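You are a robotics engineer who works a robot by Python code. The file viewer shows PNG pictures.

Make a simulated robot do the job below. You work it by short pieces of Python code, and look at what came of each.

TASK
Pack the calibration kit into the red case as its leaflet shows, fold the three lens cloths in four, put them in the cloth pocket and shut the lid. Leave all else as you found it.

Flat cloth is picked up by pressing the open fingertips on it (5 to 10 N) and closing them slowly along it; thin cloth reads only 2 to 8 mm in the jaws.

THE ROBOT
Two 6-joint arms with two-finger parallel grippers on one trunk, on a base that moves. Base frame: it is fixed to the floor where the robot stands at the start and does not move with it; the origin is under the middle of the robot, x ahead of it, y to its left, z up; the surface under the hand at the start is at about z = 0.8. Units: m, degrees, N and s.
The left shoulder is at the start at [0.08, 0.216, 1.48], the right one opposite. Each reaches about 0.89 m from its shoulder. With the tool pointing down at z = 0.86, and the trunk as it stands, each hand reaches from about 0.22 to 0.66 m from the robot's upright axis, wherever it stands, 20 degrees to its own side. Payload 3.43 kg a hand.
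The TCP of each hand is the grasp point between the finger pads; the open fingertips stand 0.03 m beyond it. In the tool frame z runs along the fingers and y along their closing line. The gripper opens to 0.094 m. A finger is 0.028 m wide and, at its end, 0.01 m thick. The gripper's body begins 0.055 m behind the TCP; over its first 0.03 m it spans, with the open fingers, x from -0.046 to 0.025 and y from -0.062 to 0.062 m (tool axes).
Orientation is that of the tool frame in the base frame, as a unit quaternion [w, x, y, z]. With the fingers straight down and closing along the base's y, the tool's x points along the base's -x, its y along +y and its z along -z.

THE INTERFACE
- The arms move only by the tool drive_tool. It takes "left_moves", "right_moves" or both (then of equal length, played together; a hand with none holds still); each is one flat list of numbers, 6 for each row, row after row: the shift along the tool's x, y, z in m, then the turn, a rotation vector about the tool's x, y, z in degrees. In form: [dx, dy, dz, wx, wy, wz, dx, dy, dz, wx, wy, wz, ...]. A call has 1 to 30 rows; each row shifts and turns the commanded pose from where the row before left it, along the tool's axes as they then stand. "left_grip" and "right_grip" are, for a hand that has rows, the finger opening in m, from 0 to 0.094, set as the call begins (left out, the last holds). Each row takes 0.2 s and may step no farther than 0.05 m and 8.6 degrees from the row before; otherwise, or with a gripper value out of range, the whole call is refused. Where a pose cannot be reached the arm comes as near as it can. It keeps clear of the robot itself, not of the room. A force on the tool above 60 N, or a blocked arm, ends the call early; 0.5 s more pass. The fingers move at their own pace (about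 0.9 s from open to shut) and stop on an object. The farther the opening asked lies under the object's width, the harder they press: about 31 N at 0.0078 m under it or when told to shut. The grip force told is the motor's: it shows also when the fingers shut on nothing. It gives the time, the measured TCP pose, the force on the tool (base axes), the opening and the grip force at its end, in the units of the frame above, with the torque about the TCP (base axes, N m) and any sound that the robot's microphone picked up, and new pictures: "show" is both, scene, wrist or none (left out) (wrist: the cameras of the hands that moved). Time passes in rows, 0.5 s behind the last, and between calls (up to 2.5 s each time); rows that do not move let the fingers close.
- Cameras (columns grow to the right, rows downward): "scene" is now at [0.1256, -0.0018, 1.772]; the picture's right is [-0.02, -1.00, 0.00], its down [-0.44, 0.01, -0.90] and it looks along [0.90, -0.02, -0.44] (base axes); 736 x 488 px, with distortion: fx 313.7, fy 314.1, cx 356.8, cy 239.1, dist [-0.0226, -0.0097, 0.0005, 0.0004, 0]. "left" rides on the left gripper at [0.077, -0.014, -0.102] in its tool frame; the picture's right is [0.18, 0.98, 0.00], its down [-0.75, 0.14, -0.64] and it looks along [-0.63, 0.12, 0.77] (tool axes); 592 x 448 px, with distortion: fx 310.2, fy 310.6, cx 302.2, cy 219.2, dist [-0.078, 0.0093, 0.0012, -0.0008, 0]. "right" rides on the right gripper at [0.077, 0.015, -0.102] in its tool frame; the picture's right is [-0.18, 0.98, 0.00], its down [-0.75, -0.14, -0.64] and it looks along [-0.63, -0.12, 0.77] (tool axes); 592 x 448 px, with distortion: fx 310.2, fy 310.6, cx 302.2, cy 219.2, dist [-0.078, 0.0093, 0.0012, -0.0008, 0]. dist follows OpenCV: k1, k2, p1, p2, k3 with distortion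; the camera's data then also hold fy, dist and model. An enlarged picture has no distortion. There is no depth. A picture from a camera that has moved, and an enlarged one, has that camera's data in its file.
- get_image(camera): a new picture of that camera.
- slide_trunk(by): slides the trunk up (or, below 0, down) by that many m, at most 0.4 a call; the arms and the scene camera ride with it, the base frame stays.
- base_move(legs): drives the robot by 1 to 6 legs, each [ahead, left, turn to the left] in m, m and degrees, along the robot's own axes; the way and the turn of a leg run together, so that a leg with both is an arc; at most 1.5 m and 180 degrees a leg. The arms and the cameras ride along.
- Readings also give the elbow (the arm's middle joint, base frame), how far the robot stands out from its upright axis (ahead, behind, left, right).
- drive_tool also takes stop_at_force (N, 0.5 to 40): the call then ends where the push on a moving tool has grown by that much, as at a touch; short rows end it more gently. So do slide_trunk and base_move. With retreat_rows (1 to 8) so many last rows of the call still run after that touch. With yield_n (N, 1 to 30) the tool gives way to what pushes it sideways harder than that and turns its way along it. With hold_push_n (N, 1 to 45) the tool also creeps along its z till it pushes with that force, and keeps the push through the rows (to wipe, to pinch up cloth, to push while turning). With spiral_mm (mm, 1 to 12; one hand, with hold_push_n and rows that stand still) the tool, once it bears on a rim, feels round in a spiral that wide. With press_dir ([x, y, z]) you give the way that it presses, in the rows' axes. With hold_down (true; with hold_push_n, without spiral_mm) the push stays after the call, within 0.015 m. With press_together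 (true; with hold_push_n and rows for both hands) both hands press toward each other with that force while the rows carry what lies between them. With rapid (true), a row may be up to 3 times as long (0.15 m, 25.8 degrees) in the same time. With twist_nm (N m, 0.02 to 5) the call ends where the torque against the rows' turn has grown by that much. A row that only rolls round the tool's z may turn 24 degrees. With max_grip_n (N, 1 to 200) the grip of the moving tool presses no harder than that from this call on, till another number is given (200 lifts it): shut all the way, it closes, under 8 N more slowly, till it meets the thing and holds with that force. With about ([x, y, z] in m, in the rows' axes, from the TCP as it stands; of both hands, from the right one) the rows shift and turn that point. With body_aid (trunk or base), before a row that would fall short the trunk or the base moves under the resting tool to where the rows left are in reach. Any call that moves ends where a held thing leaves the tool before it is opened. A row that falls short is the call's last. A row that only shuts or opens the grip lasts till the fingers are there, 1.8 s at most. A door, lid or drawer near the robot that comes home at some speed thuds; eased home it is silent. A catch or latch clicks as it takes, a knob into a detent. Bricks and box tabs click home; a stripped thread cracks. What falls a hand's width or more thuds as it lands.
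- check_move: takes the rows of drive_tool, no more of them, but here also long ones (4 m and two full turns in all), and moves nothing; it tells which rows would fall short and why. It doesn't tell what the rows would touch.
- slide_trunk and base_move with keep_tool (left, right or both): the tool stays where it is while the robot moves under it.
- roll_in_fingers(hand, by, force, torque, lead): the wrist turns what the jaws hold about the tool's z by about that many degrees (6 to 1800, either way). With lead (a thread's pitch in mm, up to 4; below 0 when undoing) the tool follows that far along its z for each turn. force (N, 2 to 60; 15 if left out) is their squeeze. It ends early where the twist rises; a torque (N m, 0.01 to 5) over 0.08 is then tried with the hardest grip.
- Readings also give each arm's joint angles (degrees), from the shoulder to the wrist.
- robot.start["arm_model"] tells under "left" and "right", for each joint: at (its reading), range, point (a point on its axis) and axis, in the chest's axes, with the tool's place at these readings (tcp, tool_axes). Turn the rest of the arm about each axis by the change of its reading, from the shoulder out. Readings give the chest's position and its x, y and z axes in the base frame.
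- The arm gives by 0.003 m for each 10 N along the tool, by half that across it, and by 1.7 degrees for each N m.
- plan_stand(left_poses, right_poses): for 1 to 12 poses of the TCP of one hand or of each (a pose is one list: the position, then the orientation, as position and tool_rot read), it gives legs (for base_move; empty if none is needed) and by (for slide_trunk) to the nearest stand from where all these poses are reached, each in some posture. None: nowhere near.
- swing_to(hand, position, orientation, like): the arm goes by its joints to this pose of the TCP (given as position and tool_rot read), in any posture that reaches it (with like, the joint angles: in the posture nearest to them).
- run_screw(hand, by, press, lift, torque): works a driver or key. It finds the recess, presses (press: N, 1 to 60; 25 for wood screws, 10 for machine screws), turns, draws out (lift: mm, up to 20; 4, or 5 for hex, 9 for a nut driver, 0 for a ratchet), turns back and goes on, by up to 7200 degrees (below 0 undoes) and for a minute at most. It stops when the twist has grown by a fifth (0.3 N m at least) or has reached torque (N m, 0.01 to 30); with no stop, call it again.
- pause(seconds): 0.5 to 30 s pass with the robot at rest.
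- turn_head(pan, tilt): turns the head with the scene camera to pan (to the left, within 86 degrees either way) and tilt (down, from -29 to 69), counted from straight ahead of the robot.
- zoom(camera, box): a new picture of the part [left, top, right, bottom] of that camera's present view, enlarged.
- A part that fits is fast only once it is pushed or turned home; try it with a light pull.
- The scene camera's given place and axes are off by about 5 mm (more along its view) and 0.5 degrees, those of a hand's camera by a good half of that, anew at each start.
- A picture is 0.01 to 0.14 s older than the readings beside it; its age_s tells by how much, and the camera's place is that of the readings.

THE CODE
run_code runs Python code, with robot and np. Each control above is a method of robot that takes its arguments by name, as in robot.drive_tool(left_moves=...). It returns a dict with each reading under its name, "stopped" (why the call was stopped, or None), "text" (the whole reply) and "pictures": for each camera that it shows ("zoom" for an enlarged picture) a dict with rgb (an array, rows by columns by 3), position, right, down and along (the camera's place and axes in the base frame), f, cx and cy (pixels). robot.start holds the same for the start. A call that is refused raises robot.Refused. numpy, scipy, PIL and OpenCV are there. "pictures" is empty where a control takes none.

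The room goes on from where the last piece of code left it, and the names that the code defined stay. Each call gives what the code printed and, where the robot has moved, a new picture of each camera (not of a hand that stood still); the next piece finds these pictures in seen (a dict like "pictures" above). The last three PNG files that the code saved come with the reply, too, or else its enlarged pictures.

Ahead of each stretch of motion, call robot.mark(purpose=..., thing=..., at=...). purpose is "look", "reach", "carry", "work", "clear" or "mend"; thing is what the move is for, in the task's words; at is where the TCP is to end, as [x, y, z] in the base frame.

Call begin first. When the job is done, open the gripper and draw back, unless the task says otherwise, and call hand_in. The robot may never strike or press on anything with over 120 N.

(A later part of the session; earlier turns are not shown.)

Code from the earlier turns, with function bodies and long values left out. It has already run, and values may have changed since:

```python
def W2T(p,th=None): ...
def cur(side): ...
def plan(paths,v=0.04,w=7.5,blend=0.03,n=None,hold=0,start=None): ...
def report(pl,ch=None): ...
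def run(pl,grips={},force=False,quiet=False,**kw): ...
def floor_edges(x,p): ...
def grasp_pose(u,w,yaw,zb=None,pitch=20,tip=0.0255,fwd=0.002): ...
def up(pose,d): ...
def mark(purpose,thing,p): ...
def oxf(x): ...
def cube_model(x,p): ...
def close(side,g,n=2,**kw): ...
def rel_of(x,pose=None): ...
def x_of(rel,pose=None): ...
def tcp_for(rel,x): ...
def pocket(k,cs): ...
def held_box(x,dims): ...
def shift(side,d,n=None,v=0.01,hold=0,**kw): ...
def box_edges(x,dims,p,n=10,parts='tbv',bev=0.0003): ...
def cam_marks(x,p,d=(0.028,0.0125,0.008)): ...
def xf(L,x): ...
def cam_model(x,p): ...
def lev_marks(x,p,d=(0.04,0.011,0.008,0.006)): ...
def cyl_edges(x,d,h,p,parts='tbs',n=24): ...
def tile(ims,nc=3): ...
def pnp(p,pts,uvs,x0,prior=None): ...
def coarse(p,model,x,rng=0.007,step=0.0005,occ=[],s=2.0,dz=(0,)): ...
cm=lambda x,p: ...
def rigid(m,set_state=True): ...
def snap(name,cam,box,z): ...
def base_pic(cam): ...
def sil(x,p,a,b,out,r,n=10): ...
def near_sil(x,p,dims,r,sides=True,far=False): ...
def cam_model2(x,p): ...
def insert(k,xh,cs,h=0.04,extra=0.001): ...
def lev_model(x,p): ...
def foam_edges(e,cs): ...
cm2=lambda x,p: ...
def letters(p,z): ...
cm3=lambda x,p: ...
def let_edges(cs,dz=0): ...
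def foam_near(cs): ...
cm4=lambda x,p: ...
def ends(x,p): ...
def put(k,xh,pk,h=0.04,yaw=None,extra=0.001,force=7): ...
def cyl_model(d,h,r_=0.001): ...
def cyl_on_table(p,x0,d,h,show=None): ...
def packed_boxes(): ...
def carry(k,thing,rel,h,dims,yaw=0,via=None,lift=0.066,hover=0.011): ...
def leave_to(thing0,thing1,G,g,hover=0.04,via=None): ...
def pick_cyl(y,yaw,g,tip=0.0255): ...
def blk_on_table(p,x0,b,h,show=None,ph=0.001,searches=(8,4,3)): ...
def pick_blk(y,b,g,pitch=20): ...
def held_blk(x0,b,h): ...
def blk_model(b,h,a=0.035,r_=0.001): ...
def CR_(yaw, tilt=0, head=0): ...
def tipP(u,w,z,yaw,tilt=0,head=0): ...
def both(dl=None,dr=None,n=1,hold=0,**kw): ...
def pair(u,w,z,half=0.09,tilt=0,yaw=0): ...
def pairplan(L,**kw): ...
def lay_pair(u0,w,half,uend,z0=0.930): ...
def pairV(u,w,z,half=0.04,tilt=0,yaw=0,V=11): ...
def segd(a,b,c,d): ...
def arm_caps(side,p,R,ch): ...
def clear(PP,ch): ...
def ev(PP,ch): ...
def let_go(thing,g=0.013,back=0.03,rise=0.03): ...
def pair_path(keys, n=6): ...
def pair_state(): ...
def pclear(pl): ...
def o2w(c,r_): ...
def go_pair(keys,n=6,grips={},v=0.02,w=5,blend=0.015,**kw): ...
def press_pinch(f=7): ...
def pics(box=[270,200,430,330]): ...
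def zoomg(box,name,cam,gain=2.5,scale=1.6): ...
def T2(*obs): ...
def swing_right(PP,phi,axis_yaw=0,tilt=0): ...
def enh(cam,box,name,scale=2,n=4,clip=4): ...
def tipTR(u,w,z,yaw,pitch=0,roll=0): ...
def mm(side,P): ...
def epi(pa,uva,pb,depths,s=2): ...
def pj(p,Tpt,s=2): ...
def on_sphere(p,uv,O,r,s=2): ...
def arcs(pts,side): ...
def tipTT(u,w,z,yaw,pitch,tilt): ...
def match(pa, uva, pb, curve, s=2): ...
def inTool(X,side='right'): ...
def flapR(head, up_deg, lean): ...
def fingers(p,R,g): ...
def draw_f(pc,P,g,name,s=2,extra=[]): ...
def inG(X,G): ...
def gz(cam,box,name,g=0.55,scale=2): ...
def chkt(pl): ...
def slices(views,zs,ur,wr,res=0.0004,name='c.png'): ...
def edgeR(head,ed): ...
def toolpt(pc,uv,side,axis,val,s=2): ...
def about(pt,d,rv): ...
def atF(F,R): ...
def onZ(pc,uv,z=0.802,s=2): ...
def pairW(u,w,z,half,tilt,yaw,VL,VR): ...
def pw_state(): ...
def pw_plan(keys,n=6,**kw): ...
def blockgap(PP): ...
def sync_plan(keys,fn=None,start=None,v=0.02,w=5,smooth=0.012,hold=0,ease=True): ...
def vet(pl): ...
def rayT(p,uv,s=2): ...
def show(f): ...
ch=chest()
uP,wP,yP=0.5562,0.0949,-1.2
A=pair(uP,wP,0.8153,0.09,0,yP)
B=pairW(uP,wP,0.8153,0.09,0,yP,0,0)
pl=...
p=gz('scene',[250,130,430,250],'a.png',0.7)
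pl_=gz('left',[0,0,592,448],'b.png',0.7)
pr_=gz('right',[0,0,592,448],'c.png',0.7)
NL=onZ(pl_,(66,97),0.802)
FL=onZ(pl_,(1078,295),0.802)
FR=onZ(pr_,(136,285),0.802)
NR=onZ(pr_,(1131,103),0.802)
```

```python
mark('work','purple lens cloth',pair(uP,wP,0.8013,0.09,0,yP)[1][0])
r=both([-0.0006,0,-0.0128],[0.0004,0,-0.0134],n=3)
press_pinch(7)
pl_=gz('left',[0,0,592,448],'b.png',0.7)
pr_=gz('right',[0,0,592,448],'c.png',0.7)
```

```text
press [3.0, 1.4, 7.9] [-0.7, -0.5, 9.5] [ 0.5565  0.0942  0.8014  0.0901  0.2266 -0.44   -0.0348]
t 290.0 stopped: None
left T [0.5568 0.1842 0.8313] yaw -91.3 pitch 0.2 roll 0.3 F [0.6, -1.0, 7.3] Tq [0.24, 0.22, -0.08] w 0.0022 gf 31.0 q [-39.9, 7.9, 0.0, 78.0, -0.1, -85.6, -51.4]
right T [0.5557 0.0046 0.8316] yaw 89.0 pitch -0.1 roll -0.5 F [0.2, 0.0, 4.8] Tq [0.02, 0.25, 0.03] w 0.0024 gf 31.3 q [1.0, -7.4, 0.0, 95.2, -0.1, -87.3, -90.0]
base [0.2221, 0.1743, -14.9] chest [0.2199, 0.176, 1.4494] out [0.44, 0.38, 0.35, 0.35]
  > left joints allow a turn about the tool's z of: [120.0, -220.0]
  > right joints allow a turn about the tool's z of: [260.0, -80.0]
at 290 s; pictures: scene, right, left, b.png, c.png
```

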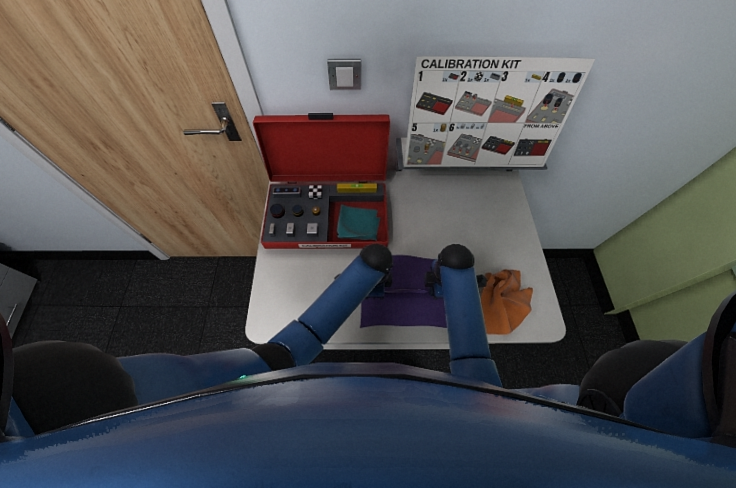

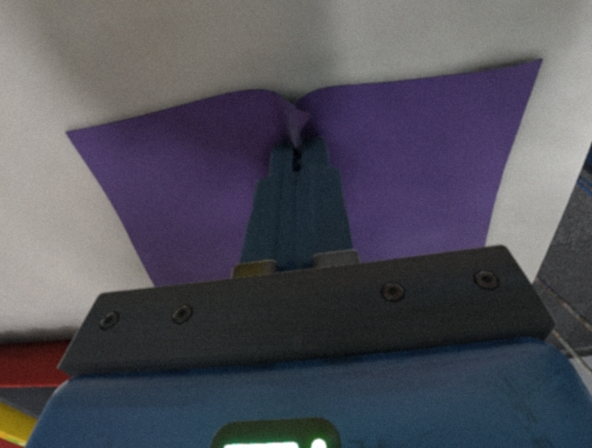

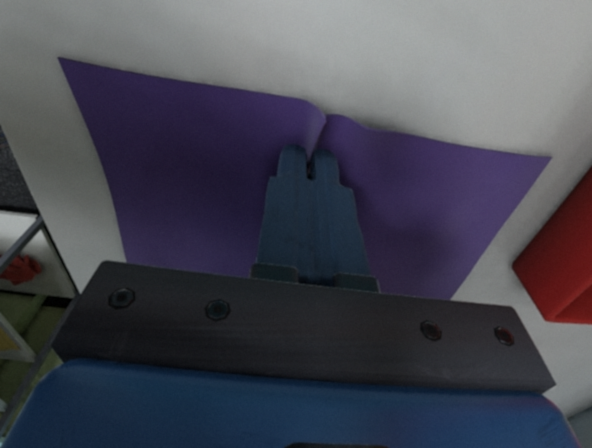

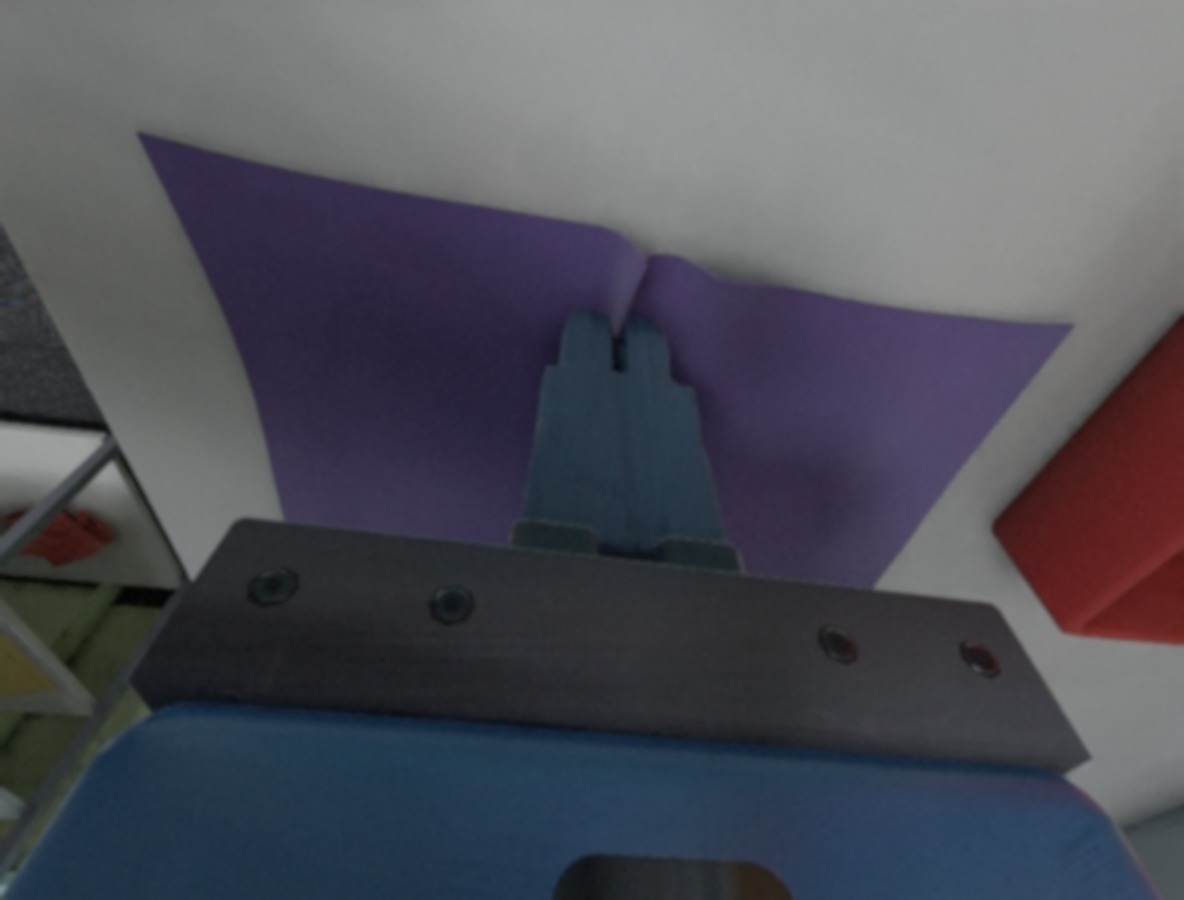

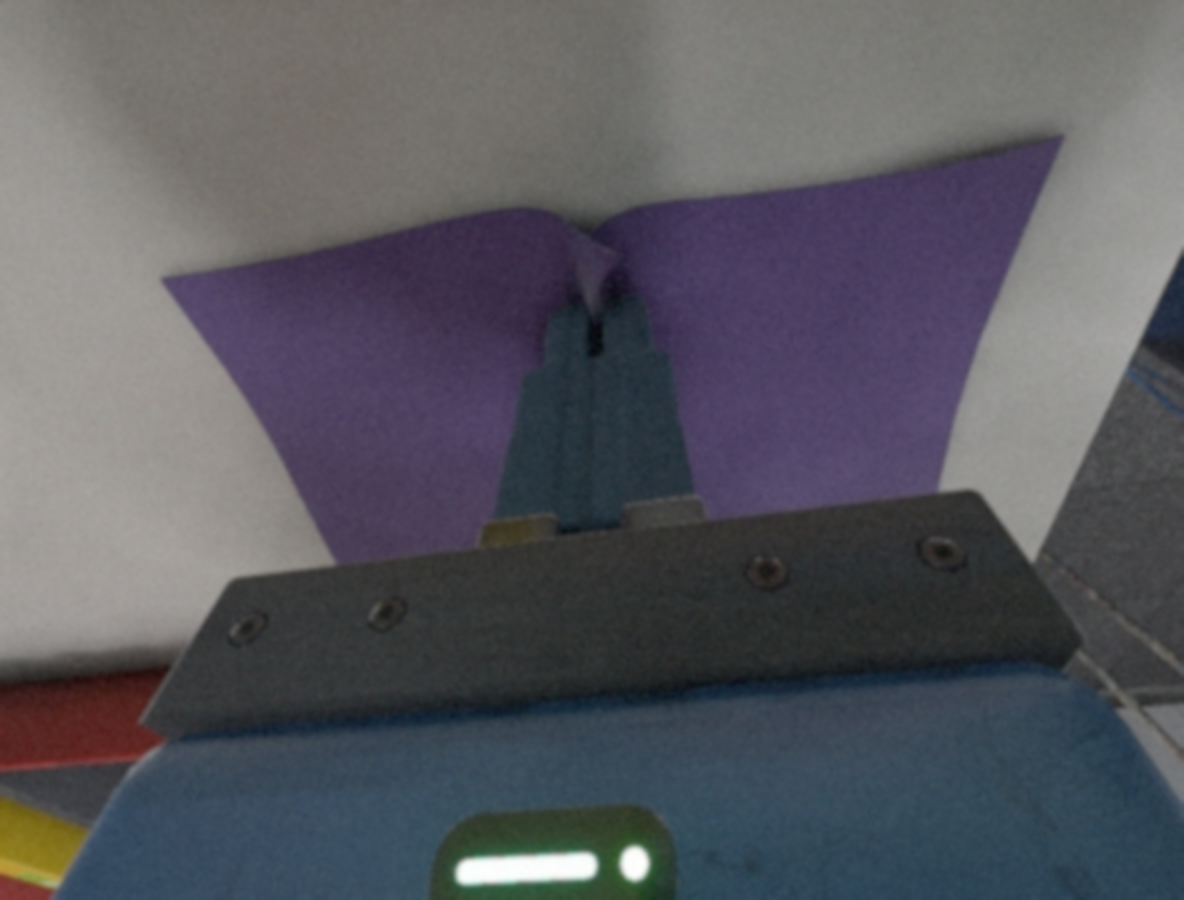

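```python
NL=onZ(pl_,(137,131),0.802);FL=onZ(pl_,(1075,325),0.802);FR=onZ(pr_,(162,279),0.802);NR=onZ(pr_,(1064,135),0.802)
print(np.round([NL,FL,FR,NR],4)); print((NL+FL)/2,(NR+FR)/2)
hf=0.0901
keys=[(0.562,0.094,0.835,hf,0,-1,0,0),(0.595,0.088,0.90,hf,2,-0.5,0,0),(0.634,0.082,0.932,hf,6,0,0,0)]
pl=sync_plan(keys,v=0.022,w=5,smooth=0.012)
vet(pl)
```

```text
[[ 0.4514  0.2238  0.802 ]
 [ 0.6753  0.2141  0.802 ]
 [ 0.6624 -0.0371  0.802 ]
 [ 0.4512 -0.0281  0.802 ]]
[0.5634 0.219  0.802 ] [ 0.5568 -0.0326  0.802 ]
arm clearance 0.087 wr-wr row 0
left 9 rows; min margin 13.5 at 8 [ -37.   16.    0.   90.   -4. -102.  -54.] max stretch 0.571 end [ -37.   16.    0.   90.   -4. -102.  -54.]
right 9 rows; min margin 10.5 at 8 [   3.    2.    0.  108.    0. -105.  -93.] max stretch 0.508 end [   3.    2.    0.  108.    0. -105.  -93.]
every row is in reach
block gap 86
at 290 s; pictures: scene
```

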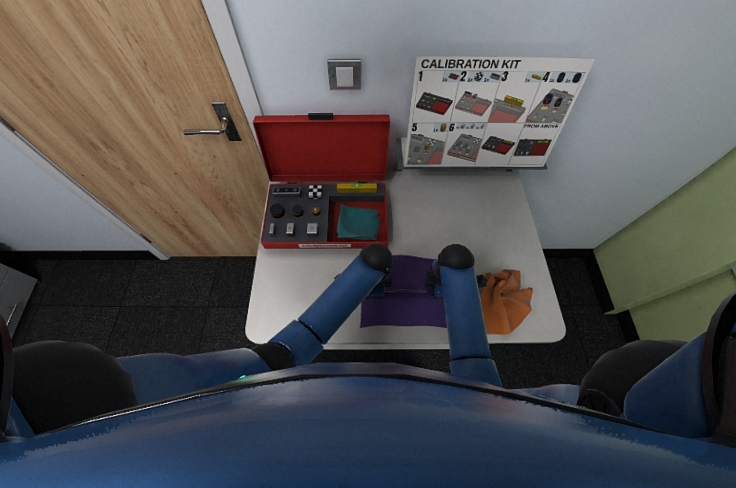

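```python
mark('work','purple lens cloth',pair(0.49,0.082,0.8145,hf,40,0)[1][0])
r=run(pl)
pl_=gz('left',[0,0,592,448],'b.png',0.7)
pr_=gz('right',[0,0,592,448],'c.png',0.7)
```

```text
left 9 rows; min margin 13.5 at 8 [ -37.   16.    0.   90.   -4. -102.  -54.] max stretch 0.571 end [ -37.   16.    0.   90.   -4. -102.  -54.]
right 9 rows; min margin 10.5 at 8 [   3.    2.    0.  108.    0. -105.  -93.] max stretch 0.508 end [   3.    2.    0.  108.    0. -105.  -93.]
t 292.4 stopped: None
left T [0.6317 0.1728 0.96  ] yaw -90.0 pitch 0.4 roll 5.8 F [0.0, -0.5, 0.4] Tq [-0.05, 0.28, -0.11] w 0.0022 gf 31.3 q [-36.4, 15.9, 0.0, 90.3, -3.1, -101.3, -54.4]
right T [ 0.6316 -0.0084  0.9586] yaw 89.7 pitch -0.2 roll -5.5 F [0.7, 1.3, -2.8] Tq [-0.09, 0.2, -0.02] w 0.0024 gf 31.1 q [2.8, 2.4, 0.0, 107.6, 0.0, -104.5, -92.5]
base [0.2221, 0.1743, -14.9] chest [0.2209, 0.1752, 1.4494] out [0.51, 0.38, 0.35, 0.35]
  > left joints allow a turn about the tool's z of: [110.0, -220.0]
  > right joints allow a turn about the tool's z of: [260.0, -80.0]
at 293 s; pictures: scene, right, left, b.png, c.png
```

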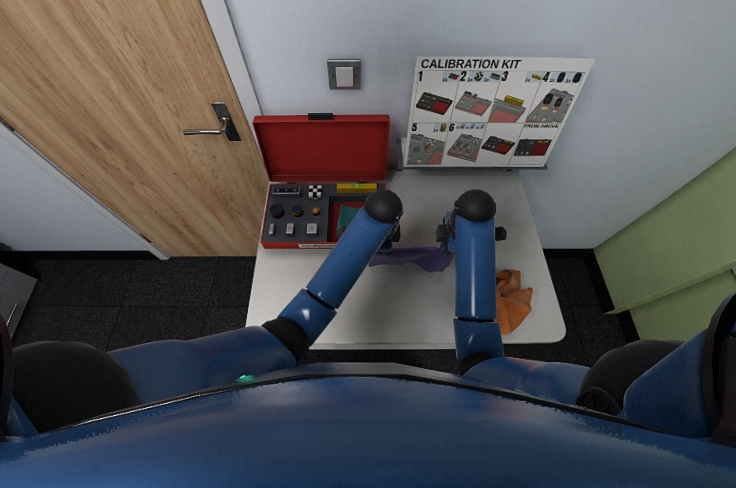

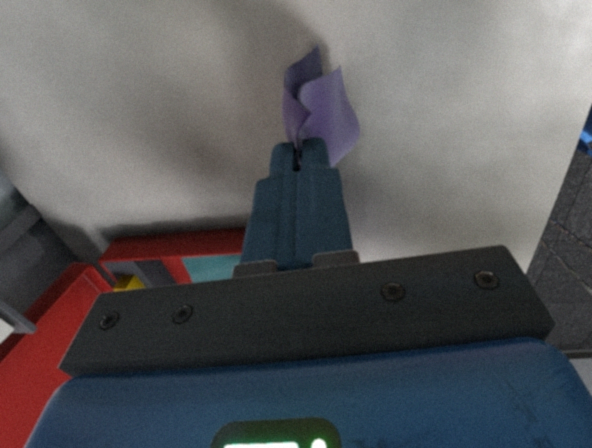

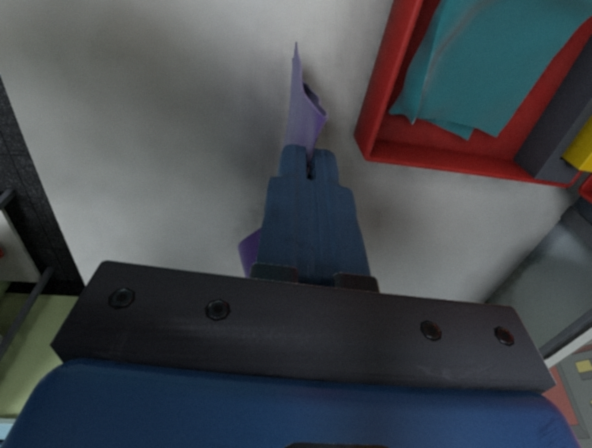

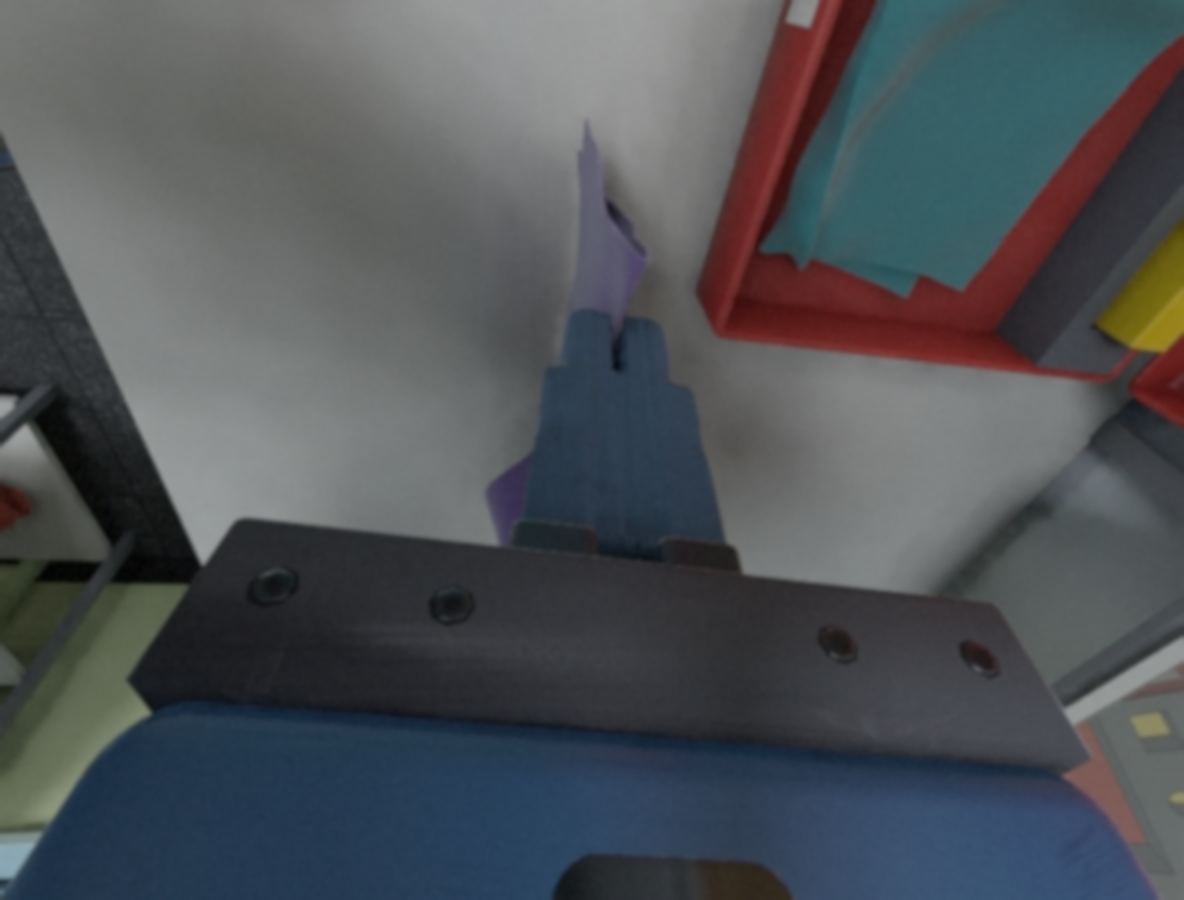

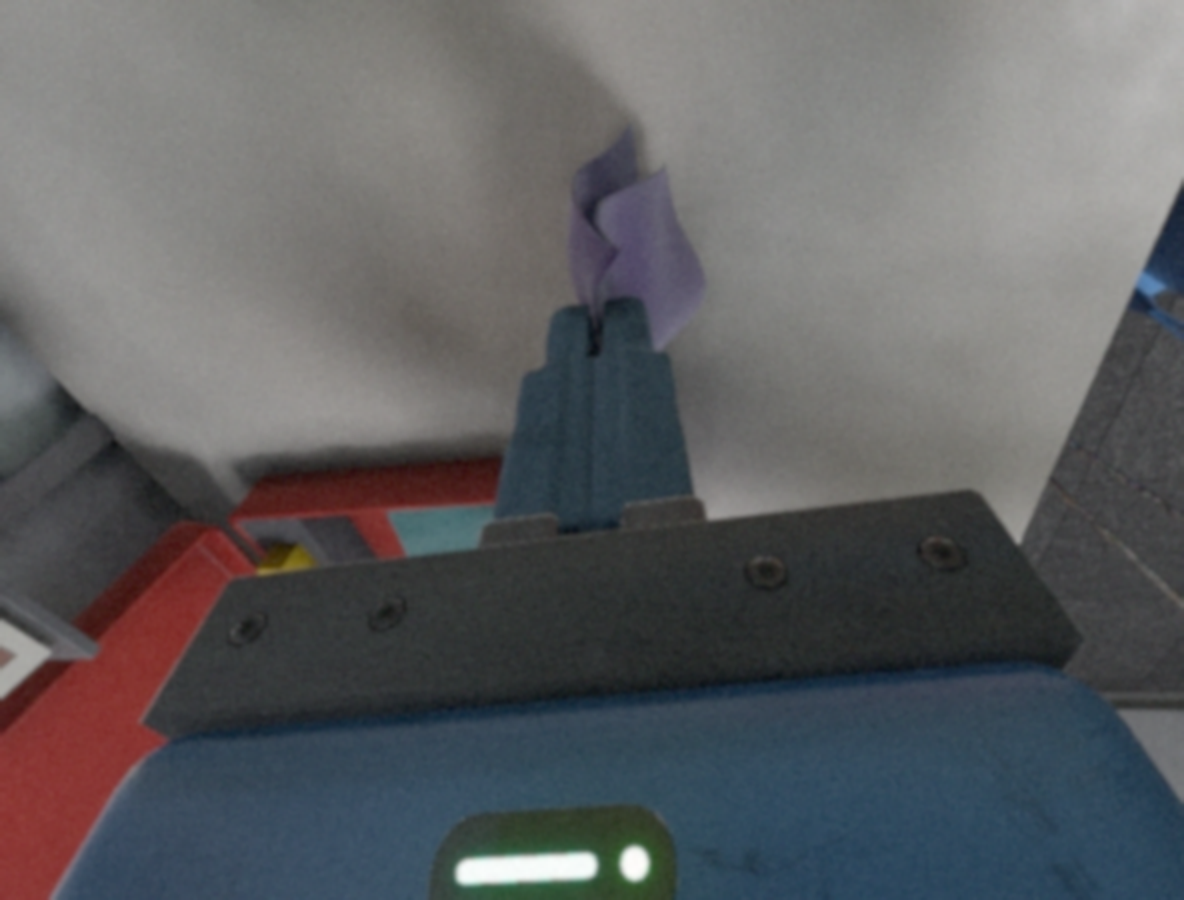

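```python
p=gz('scene',[355,215,475,295],'a.png',0.6)
```

```text
at 294 s; pictures: a.png
```

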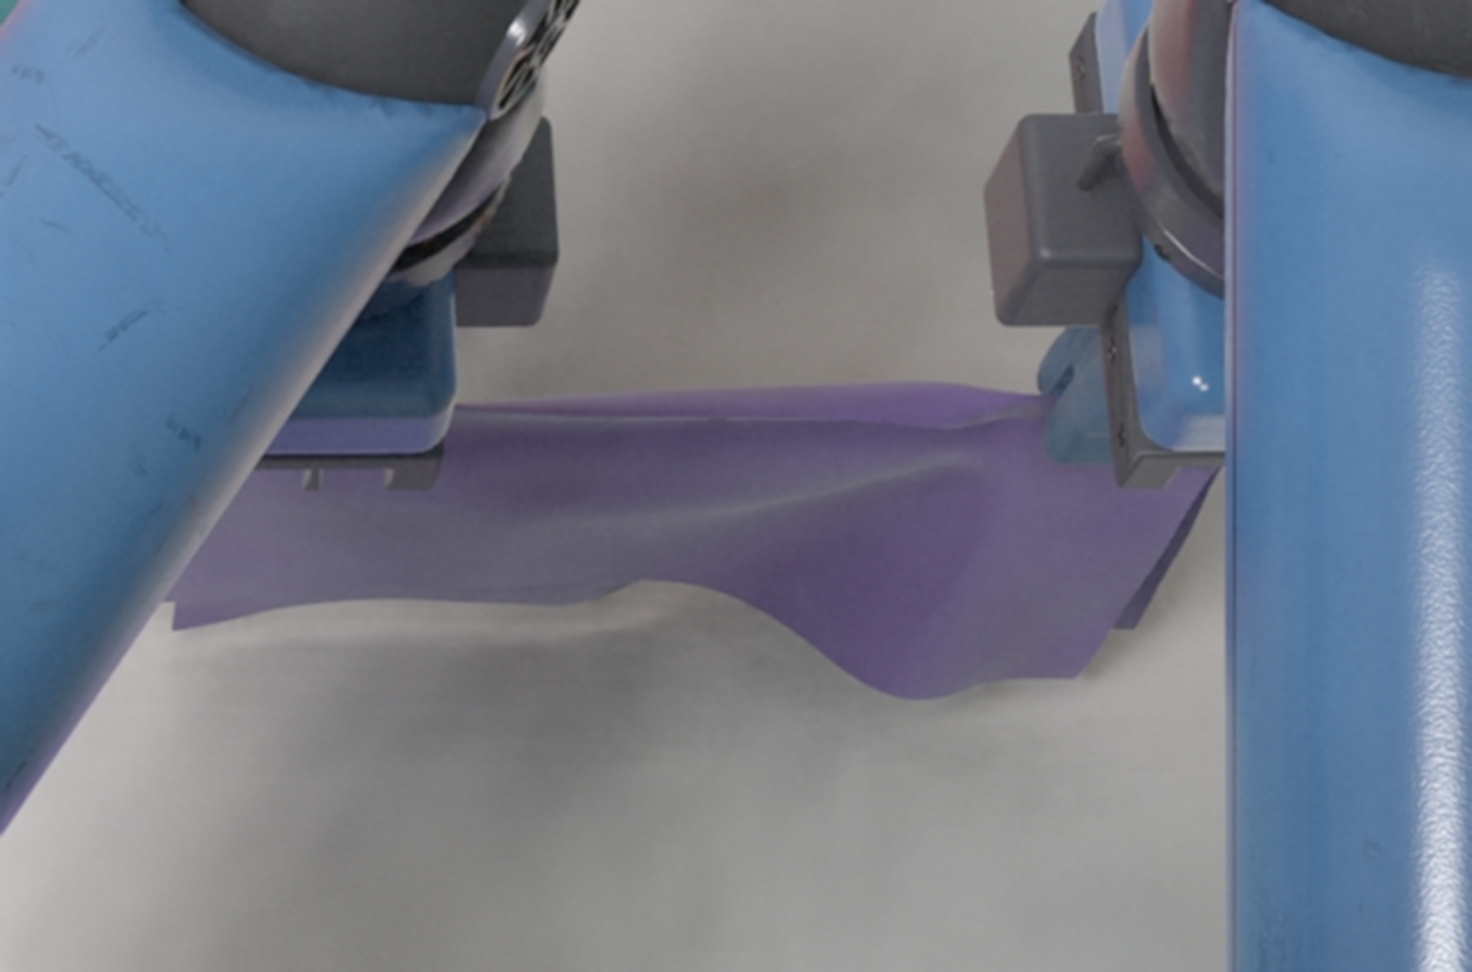

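```python
print(T2((p,(1078,678),2),(pr_,(666,165),2)))
print(T2((p,(1135,629),2),(pr_,(631,125),2)))
print(T2((p,(915,697),2),(pr_,(705,282),2)))
print(T2((p,(172,630),2),(pl_,(587,117),2)))
print(onZ(p,(645,580),0.812))
```

```text
(array([ 0.6167, -0.0259,  0.8199]), array([1.4, 1.4]))
(array([ 0.6288, -0.0418,  0.8203]), array([0.7, 0.7]))
(array([0.6053, 0.0181, 0.8361]), array([1.1, 1.1]))
(array([0.636 , 0.1997, 0.7954]), array([6.7, 6.7]))
[0.6453 0.0758 0.812 ]
at 294 s; pictures: none, as the robot has not moved
```

```python
keys=[(0.632,0.082,0.915,hf,9,0,0,0),(0.607,0.082,0.900,hf,15,0,0,0),(0.515,0.082,0.834,hf,33,0,0,0),(0.48,0.082,0.8145,hf,40,0,0,0)]
pl=sync_plan(keys,v=0.018,w=5,smooth=0.01)
pclear(pl); report(pl); t=chkt(pl); print(t)
```

```text
arm clearance 0.088 wr-wr row 11
left 13 rows; min margin 16.1 at 0 [-37.  15.   0.  90.  -5. -99. -54.] max stretch 0.535 end [-73. -10.   0.  90. -40. -72.  -6.]
right 13 rows; min margin 13.7 at 0 [   3.    1.    0.  108.    0. -101.  -93.] max stretch 0.463 end [  13.  -39.    0.  108.   16.  -30. -114.]
left hand would fall short: row 10, 11, 12, 13 (row 10: the arm would meet the robot's body; short by 0.013 m and 2.0 degrees; no clear posture reaches the last pose from here; it does with the base -0.1 m ahead and 0.0 to the left; it does with the tool turned by [8.0, 29.0, 0.0] degrees about the base axes; with body_aid the robot looks for a place from which the rows are in reach)
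at 294 s; pictures: scene
```

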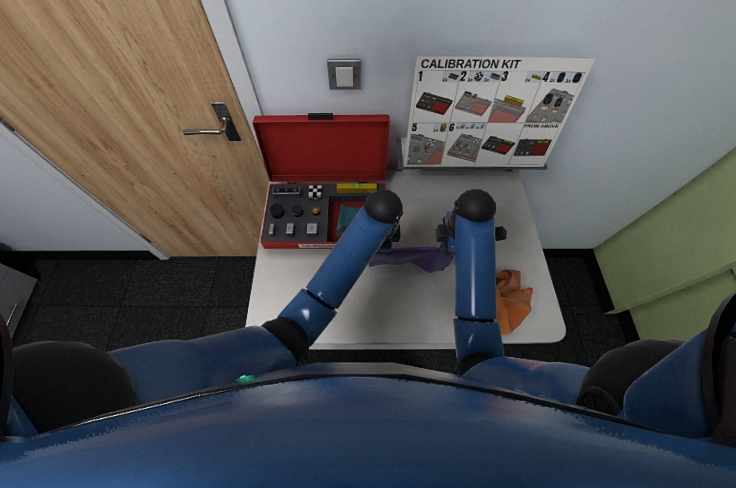

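```python
import io,contextlib
def okp(pl):
    t=chkt(pl); return 'every row is in reach' in t, t
def quiet(f,*a,**k):
    with contextlib.redirect_stdout(io.StringIO()): return f(*a,**k)
for w in (0.082,0.11,0.14,0.17):
    print('fold2',w,[ev(pairW(uc,w,0.822,0.0405,0,-90,2,13.5),ch) for uc in (0.535,0.55,0.565)])
    for ue,tl in [(0.48,40),(0.48,30),(0.495,40),(0.495,30),(0.495,22),(0.51,35)]:
        keys=[(0.632,w,0.915,hf,9,0,0,0),(0.607,w,0.900,hf,15,0,0,0),(ue+0.035,w,0.834,hf,tl-5,0,0,0),(ue,w,0.8145,hf,tl,0,0,0)]
        pl=sync_plan(keys,v=0.018,w=5,smooth=0.01)
        ok,t=quiet(okp,pl)
        print('   ',ue,tl,ok,t[:60] if not ok else '')
```

```text
fold2 0.082 ['31/0.63/22', '32/0.64/20', '34/0.65/19']
    0.48 40 False left hand would fall short: row 10, 11, 12, 13 (row 10: the 
    0.48 30 False left hand would fall short: row 11, 12, 13 (row 11: the arm 
    0.495 40 False left hand would fall short: row 10, 11, 12, 13 (row 10: the 
    0.495 30 False left hand would fall short: row 11, 12 (row 11: the arm woul
    0.495 22 True 
    0.51 35 False left hand would fall short: row 11, 12 (row 11: the arm woul
fold2 0.11 ['29/0.61/17', '30/0.62/16', '31/0.63/15']
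    0.48 40 False left hand would fall short: row 12, 13, 14 (row 12: the arm 
    0.48 30 False left hand would fall short: row 14 (row 14: the arm would me
    0.495 40 False left hand would fall short: row 13, 14 (row 13: the arm woul
    0.495 30 True 
    0.495 22 True 
    0.51 35 True 
fold2 0.14 ['27/0.60/12', '28/0.61/10', '29/0.61/8']
    0.48 40 False left hand would fall short: row 15, 16 (row 15: the arm woul
    0.48 30 True 
    0.495 40 False left hand would fall short: row 14, 15 (row 14: the arm woul
    0.495 30 True 
    0.495 22 True 
    0.51 35 True 
fold2 0.17 ['25/0.58/6', '26/0.59/4', '27/0.60/2']
    0.48 40 False left hand would fall short: row 16, 17 (row 16: the arm woul
    0.48 30 True 
    0.495 40 True 
    0.495 30 True 
    0.495 22 True 
    0.51 35 True
at 294 s; pictures: scene
```

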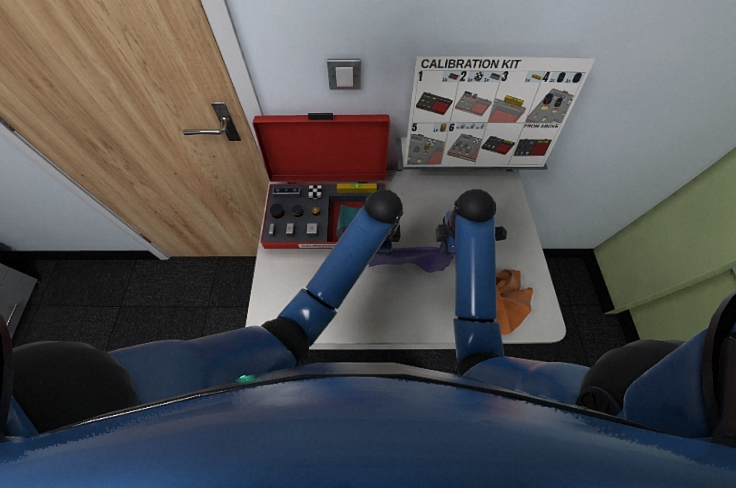

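```python
w=0.105
keys=[(0.664,w,0.932,hf,8,0,0,0),(0.660,w,0.915,hf,10,0,0,0),(0.635,w,0.900,hf,15,0,0,0),(0.543,w,0.834,hf,28,0,0,0),(0.508,w,0.8145,hf,33,0,0,0)]
pl=sync_plan(keys,v=0.016,w=5,smooth=0.008)
pclear(pl); ok,t=okp(pl); print(t)
if ok:
    mark('work','purple lens cloth',pair(0.508,w,0.8145,hf,33,0)[1][0])
    r=run(pl)
    p=gz('scene',[330,225,480,345],'a.png',0.6)
    pl_=gz('left',[0,0,592,448],'b.png',0.7)
    pr_=gz('right',[0,0,592,448],'c.png',0.7)
```

```text
arm clearance 0.088 wr-wr row 4
every row is in reach
left 17 rows; min margin 14.1 at 0 [ -36.   16.    0.   90.   -4. -101.  -55.] max stretch 0.537 end [-62. -11.   0.  94. -31. -69. -20.]
right 17 rows; min margin 11.1 at 0 [   2.    3.    0.  107.    0. -104.  -92.] max stretch 0.477 end [ -2. -33.   0. 109.  -2. -43. -87.]
t 297.5 stopped: None
left T [0.492  0.1949 0.8387] yaw -90.0 pitch -0.0 roll 33.3 F [1.2, -1.3, 1.2] Tq [0.31, 0.34, -0.03] w 0.0022 gf 31.5 q [-62.1, -10.7, 0.0, 93.6, -31.4, -69.1, -19.9]
right T [0.4914 0.0147 0.8396] yaw 89.9 pitch 0.3 roll -33.3 F [3.4, 0.7, -1.5] Tq [0.0, 0.46, 0.0] w 0.0022 gf 31.0 q [-1.5, -33.3, 0.0, 108.9, -0.8, -42.3, -88.2]
base [0.2221, 0.1743, -14.9] chest [0.2211, 0.175, 1.4494] out [0.35, 0.38, 0.35, 0.35]
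  > left joints allow a turn about the tool's z of: [150.0, -190.0]
  > right joints allow a turn about the tool's z of: [260.0, -80.0]
at 298 s; pictures: scene, right, left, a.png, b.png, c.png
```

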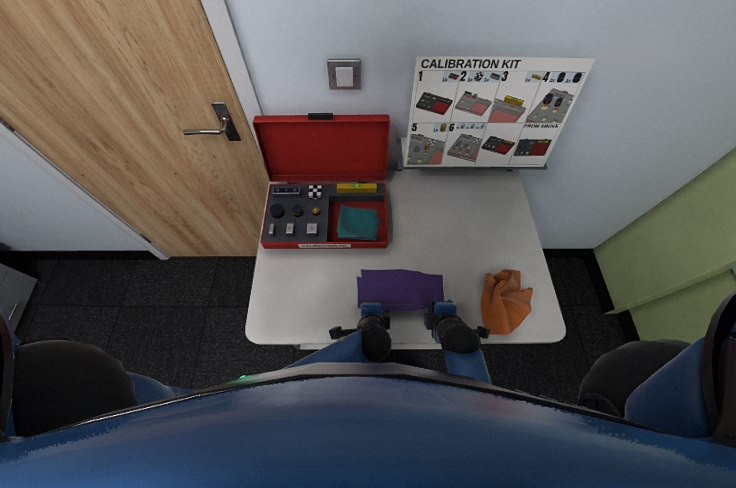

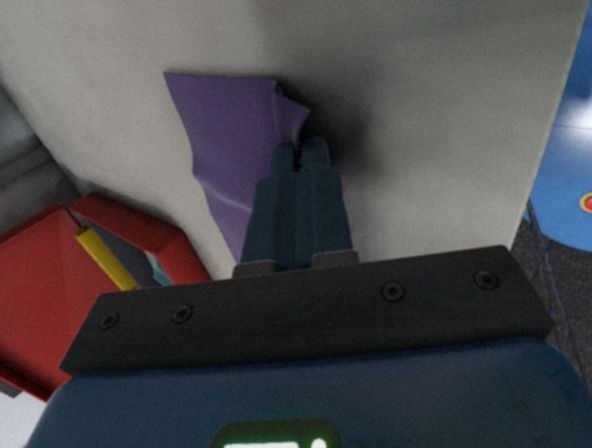

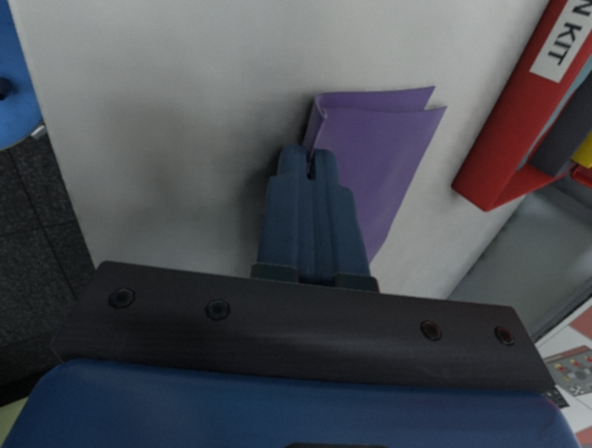

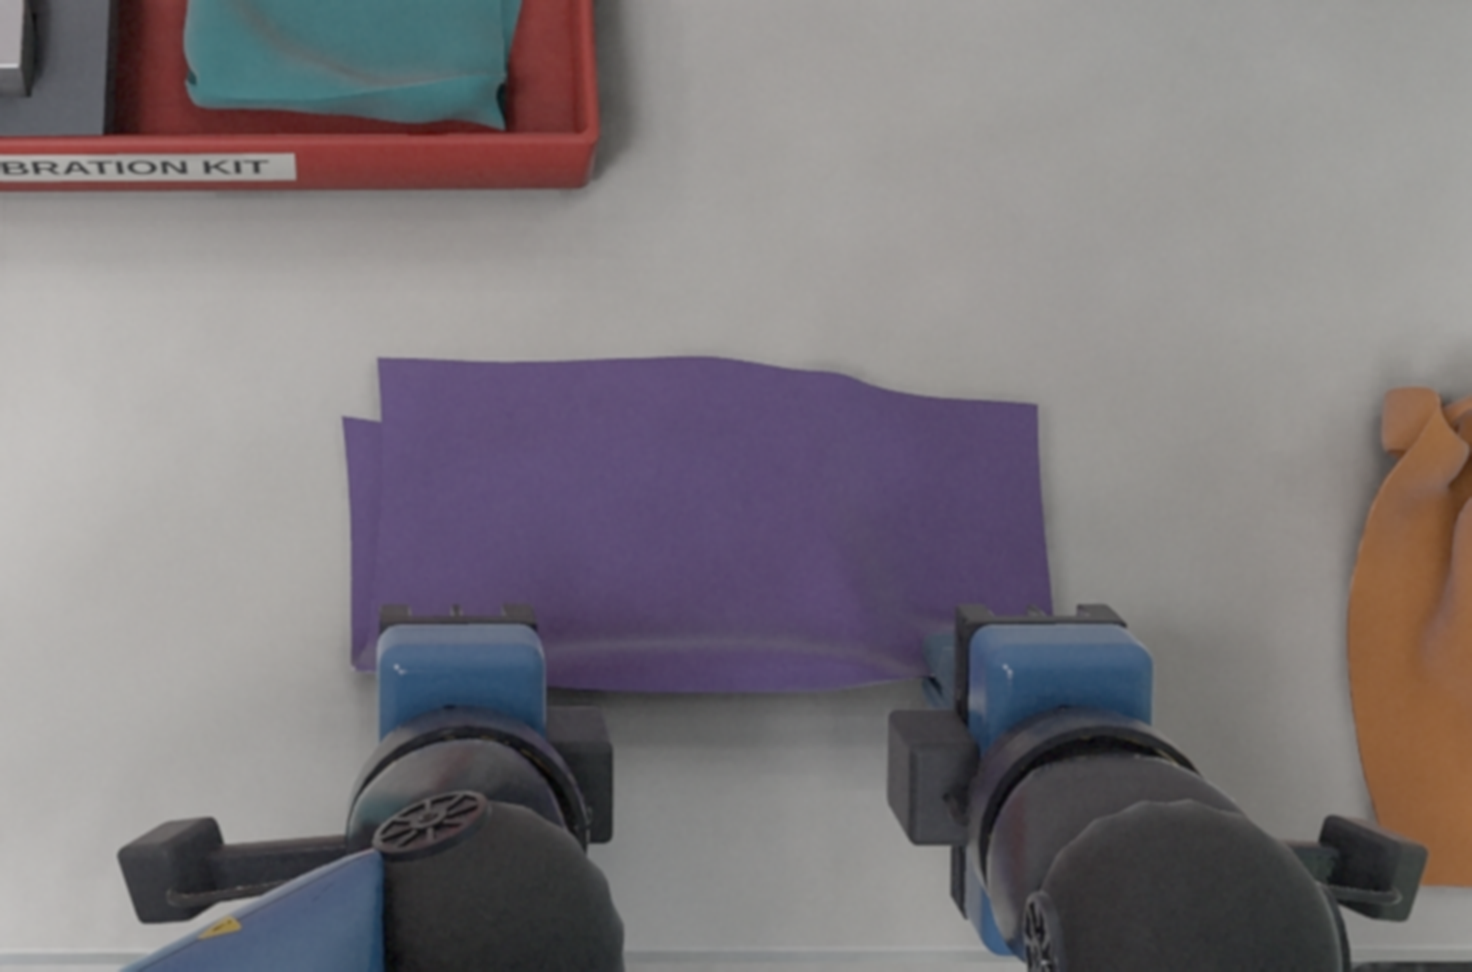

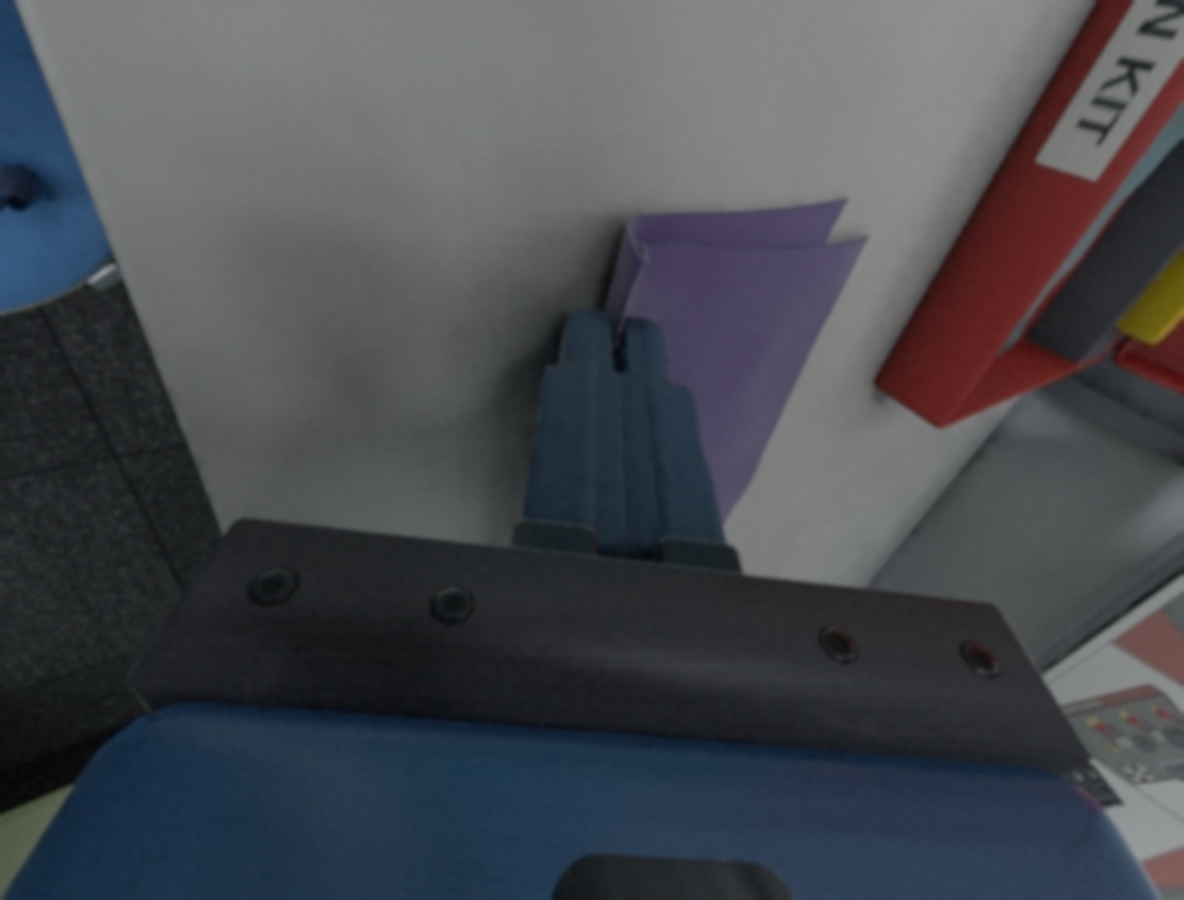

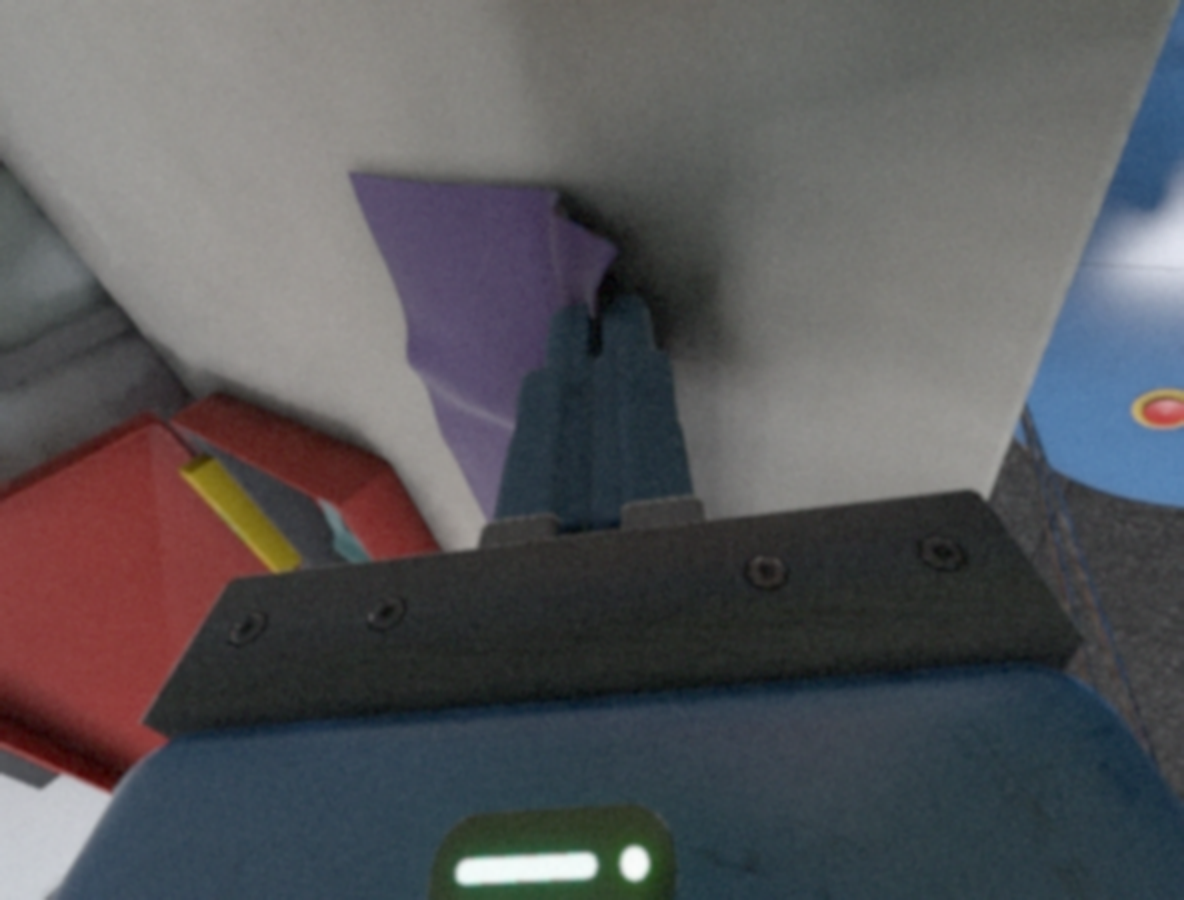

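```python
for nm,uv in [('TL',(378,358)),('BL',(343,417)),('TR',(1037,405)),('mid',(700,356))]: print(nm,np.round(onZ(p,uv,0.804),4))
# check the release path first
pl=plan({s:[(cur(s)[0]-0.02*cur(s)[1][:,2]+np.array([0,0,0.012]),cur(s)[1])] for s in('left','right')},v=0.02)
print(okp(pl))
pl=plan({s:[(cur(s)[0]-0.03*cur(s)[1][:,2],cur(s)[1]),(cur(s)[0]-0.03*cur(s)[1][:,2]+np.array([0,0,0.03]),cur(s)[1])] for s in('left','right')},v=0.02,blend=0.01)
print(okp(pl))
```

```text
TL [0.6276 0.2179 0.804 ]
BL [0.6041 0.231  0.804 ]
TR [ 0.608 -0.027  0.804]
mid [0.628  0.0968 0.804 ]
(False, "left hand would fall short: row 1, 2 (row 1: the arm would meet the robot's body; short by 0.01 m and 0.0 degrees; no clear posture reaches the last pose from here; it does with the base -0.1 m ahead and 0.0 to the left; it does with the tool turned by [4.0, 15.0, 0.0] degrees about the base axes; with body_aid the robot looks for a place from which the rows are in reach)")
(False, "left hand would fall short: row 1, 2, 3, 4 (row 1: the arm would meet the robot's body; short by 0.007 m and 0.0 degrees; no clear posture reaches the last pose from here; it does with the base -0.1 m ahead and 0.0 to the left; it does with the tool turned by [4.0, 15.0, 0.0] degrees about the base axes; with body_aid the robot looks for a place from which the rows are in reach)")
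at 298 s; pictures: scene
```

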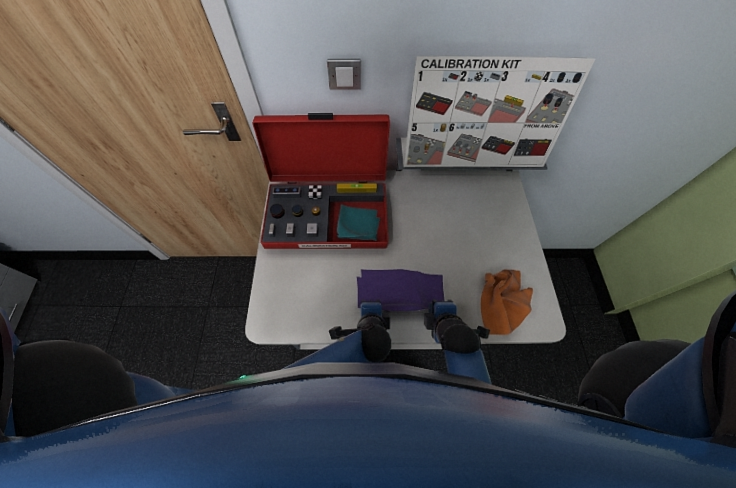

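```python
keys=[(0.500,w,0.829,hf,27,0,0,0),(0.497,w,0.850,hf,19,0,0,0),(0.503,w,0.868,hf,12,0,0,0)]
pl=sync_plan(keys,v=0.016,w=6,smooth=0.006)
ok,t=okp(pl); print(t)
if ok:
    mark('clear','purple lens cloth',pairW(*keys[-1])[1][0])
    both([0,0,0],[0,0,0],n=1,left_grip=0.013,right_grip=0.013)
    r=run(pl)
    p=gz('scene',[330,225,480,345],'a.png',0.6)
    pl_=gz('left',[0,0,592,448],'b.png',0.7)
    pr_=gz('right',[0,0,592,448],'c.png',0.7)
```

```text
every row is in reach
left 5 rows; min margin 23.9 at 4 [-50.  -6.   0. 105.  -9. -91. -41.] max stretch 0.512 end [-50.  -6.   0. 105.  -9. -91. -41.]
right 5 rows; min margin 27.3 at 4 [ -1. -24.   0. 120.  -0. -84. -89.] max stretch 0.448 end [ -1. -24.   0. 120.  -0. -84. -89.]
t 299.8 stopped: None
left T [0.4968 0.1961 0.8975] yaw -90.1 pitch 0.2 roll 12.0 F [0.3, -0.3, -0.6] Tq [0.04, 0.11, -0.11] w 0.0132 gf 0.1 q [-50.0, -5.9, 0.0, 104.9, -9.0, -91.0, -40.9]
right T [0.4971 0.0148 0.8973] yaw 90.2 pitch -0.1 roll -12.0 F [0.2, -0.5, -1.5] Tq [0.1, 0.05, 0.02] w 0.0132 gf 0.0 q [-1.4, -24.0, 0.0, 119.7, -0.4, -83.8, -88.7]
base [0.2222, 0.1743, -14.9] chest [0.221, 0.1751, 1.4494] out [0.36, 0.38, 0.35, 0.35]
  > left joints allow a turn about the tool's z of: [130.0, -210.0]
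  > right joints allow a turn about the tool's z of: [260.0, -80.0]
at 300 s; pictures: scene, right, left, a.png, b.png, c.png
```

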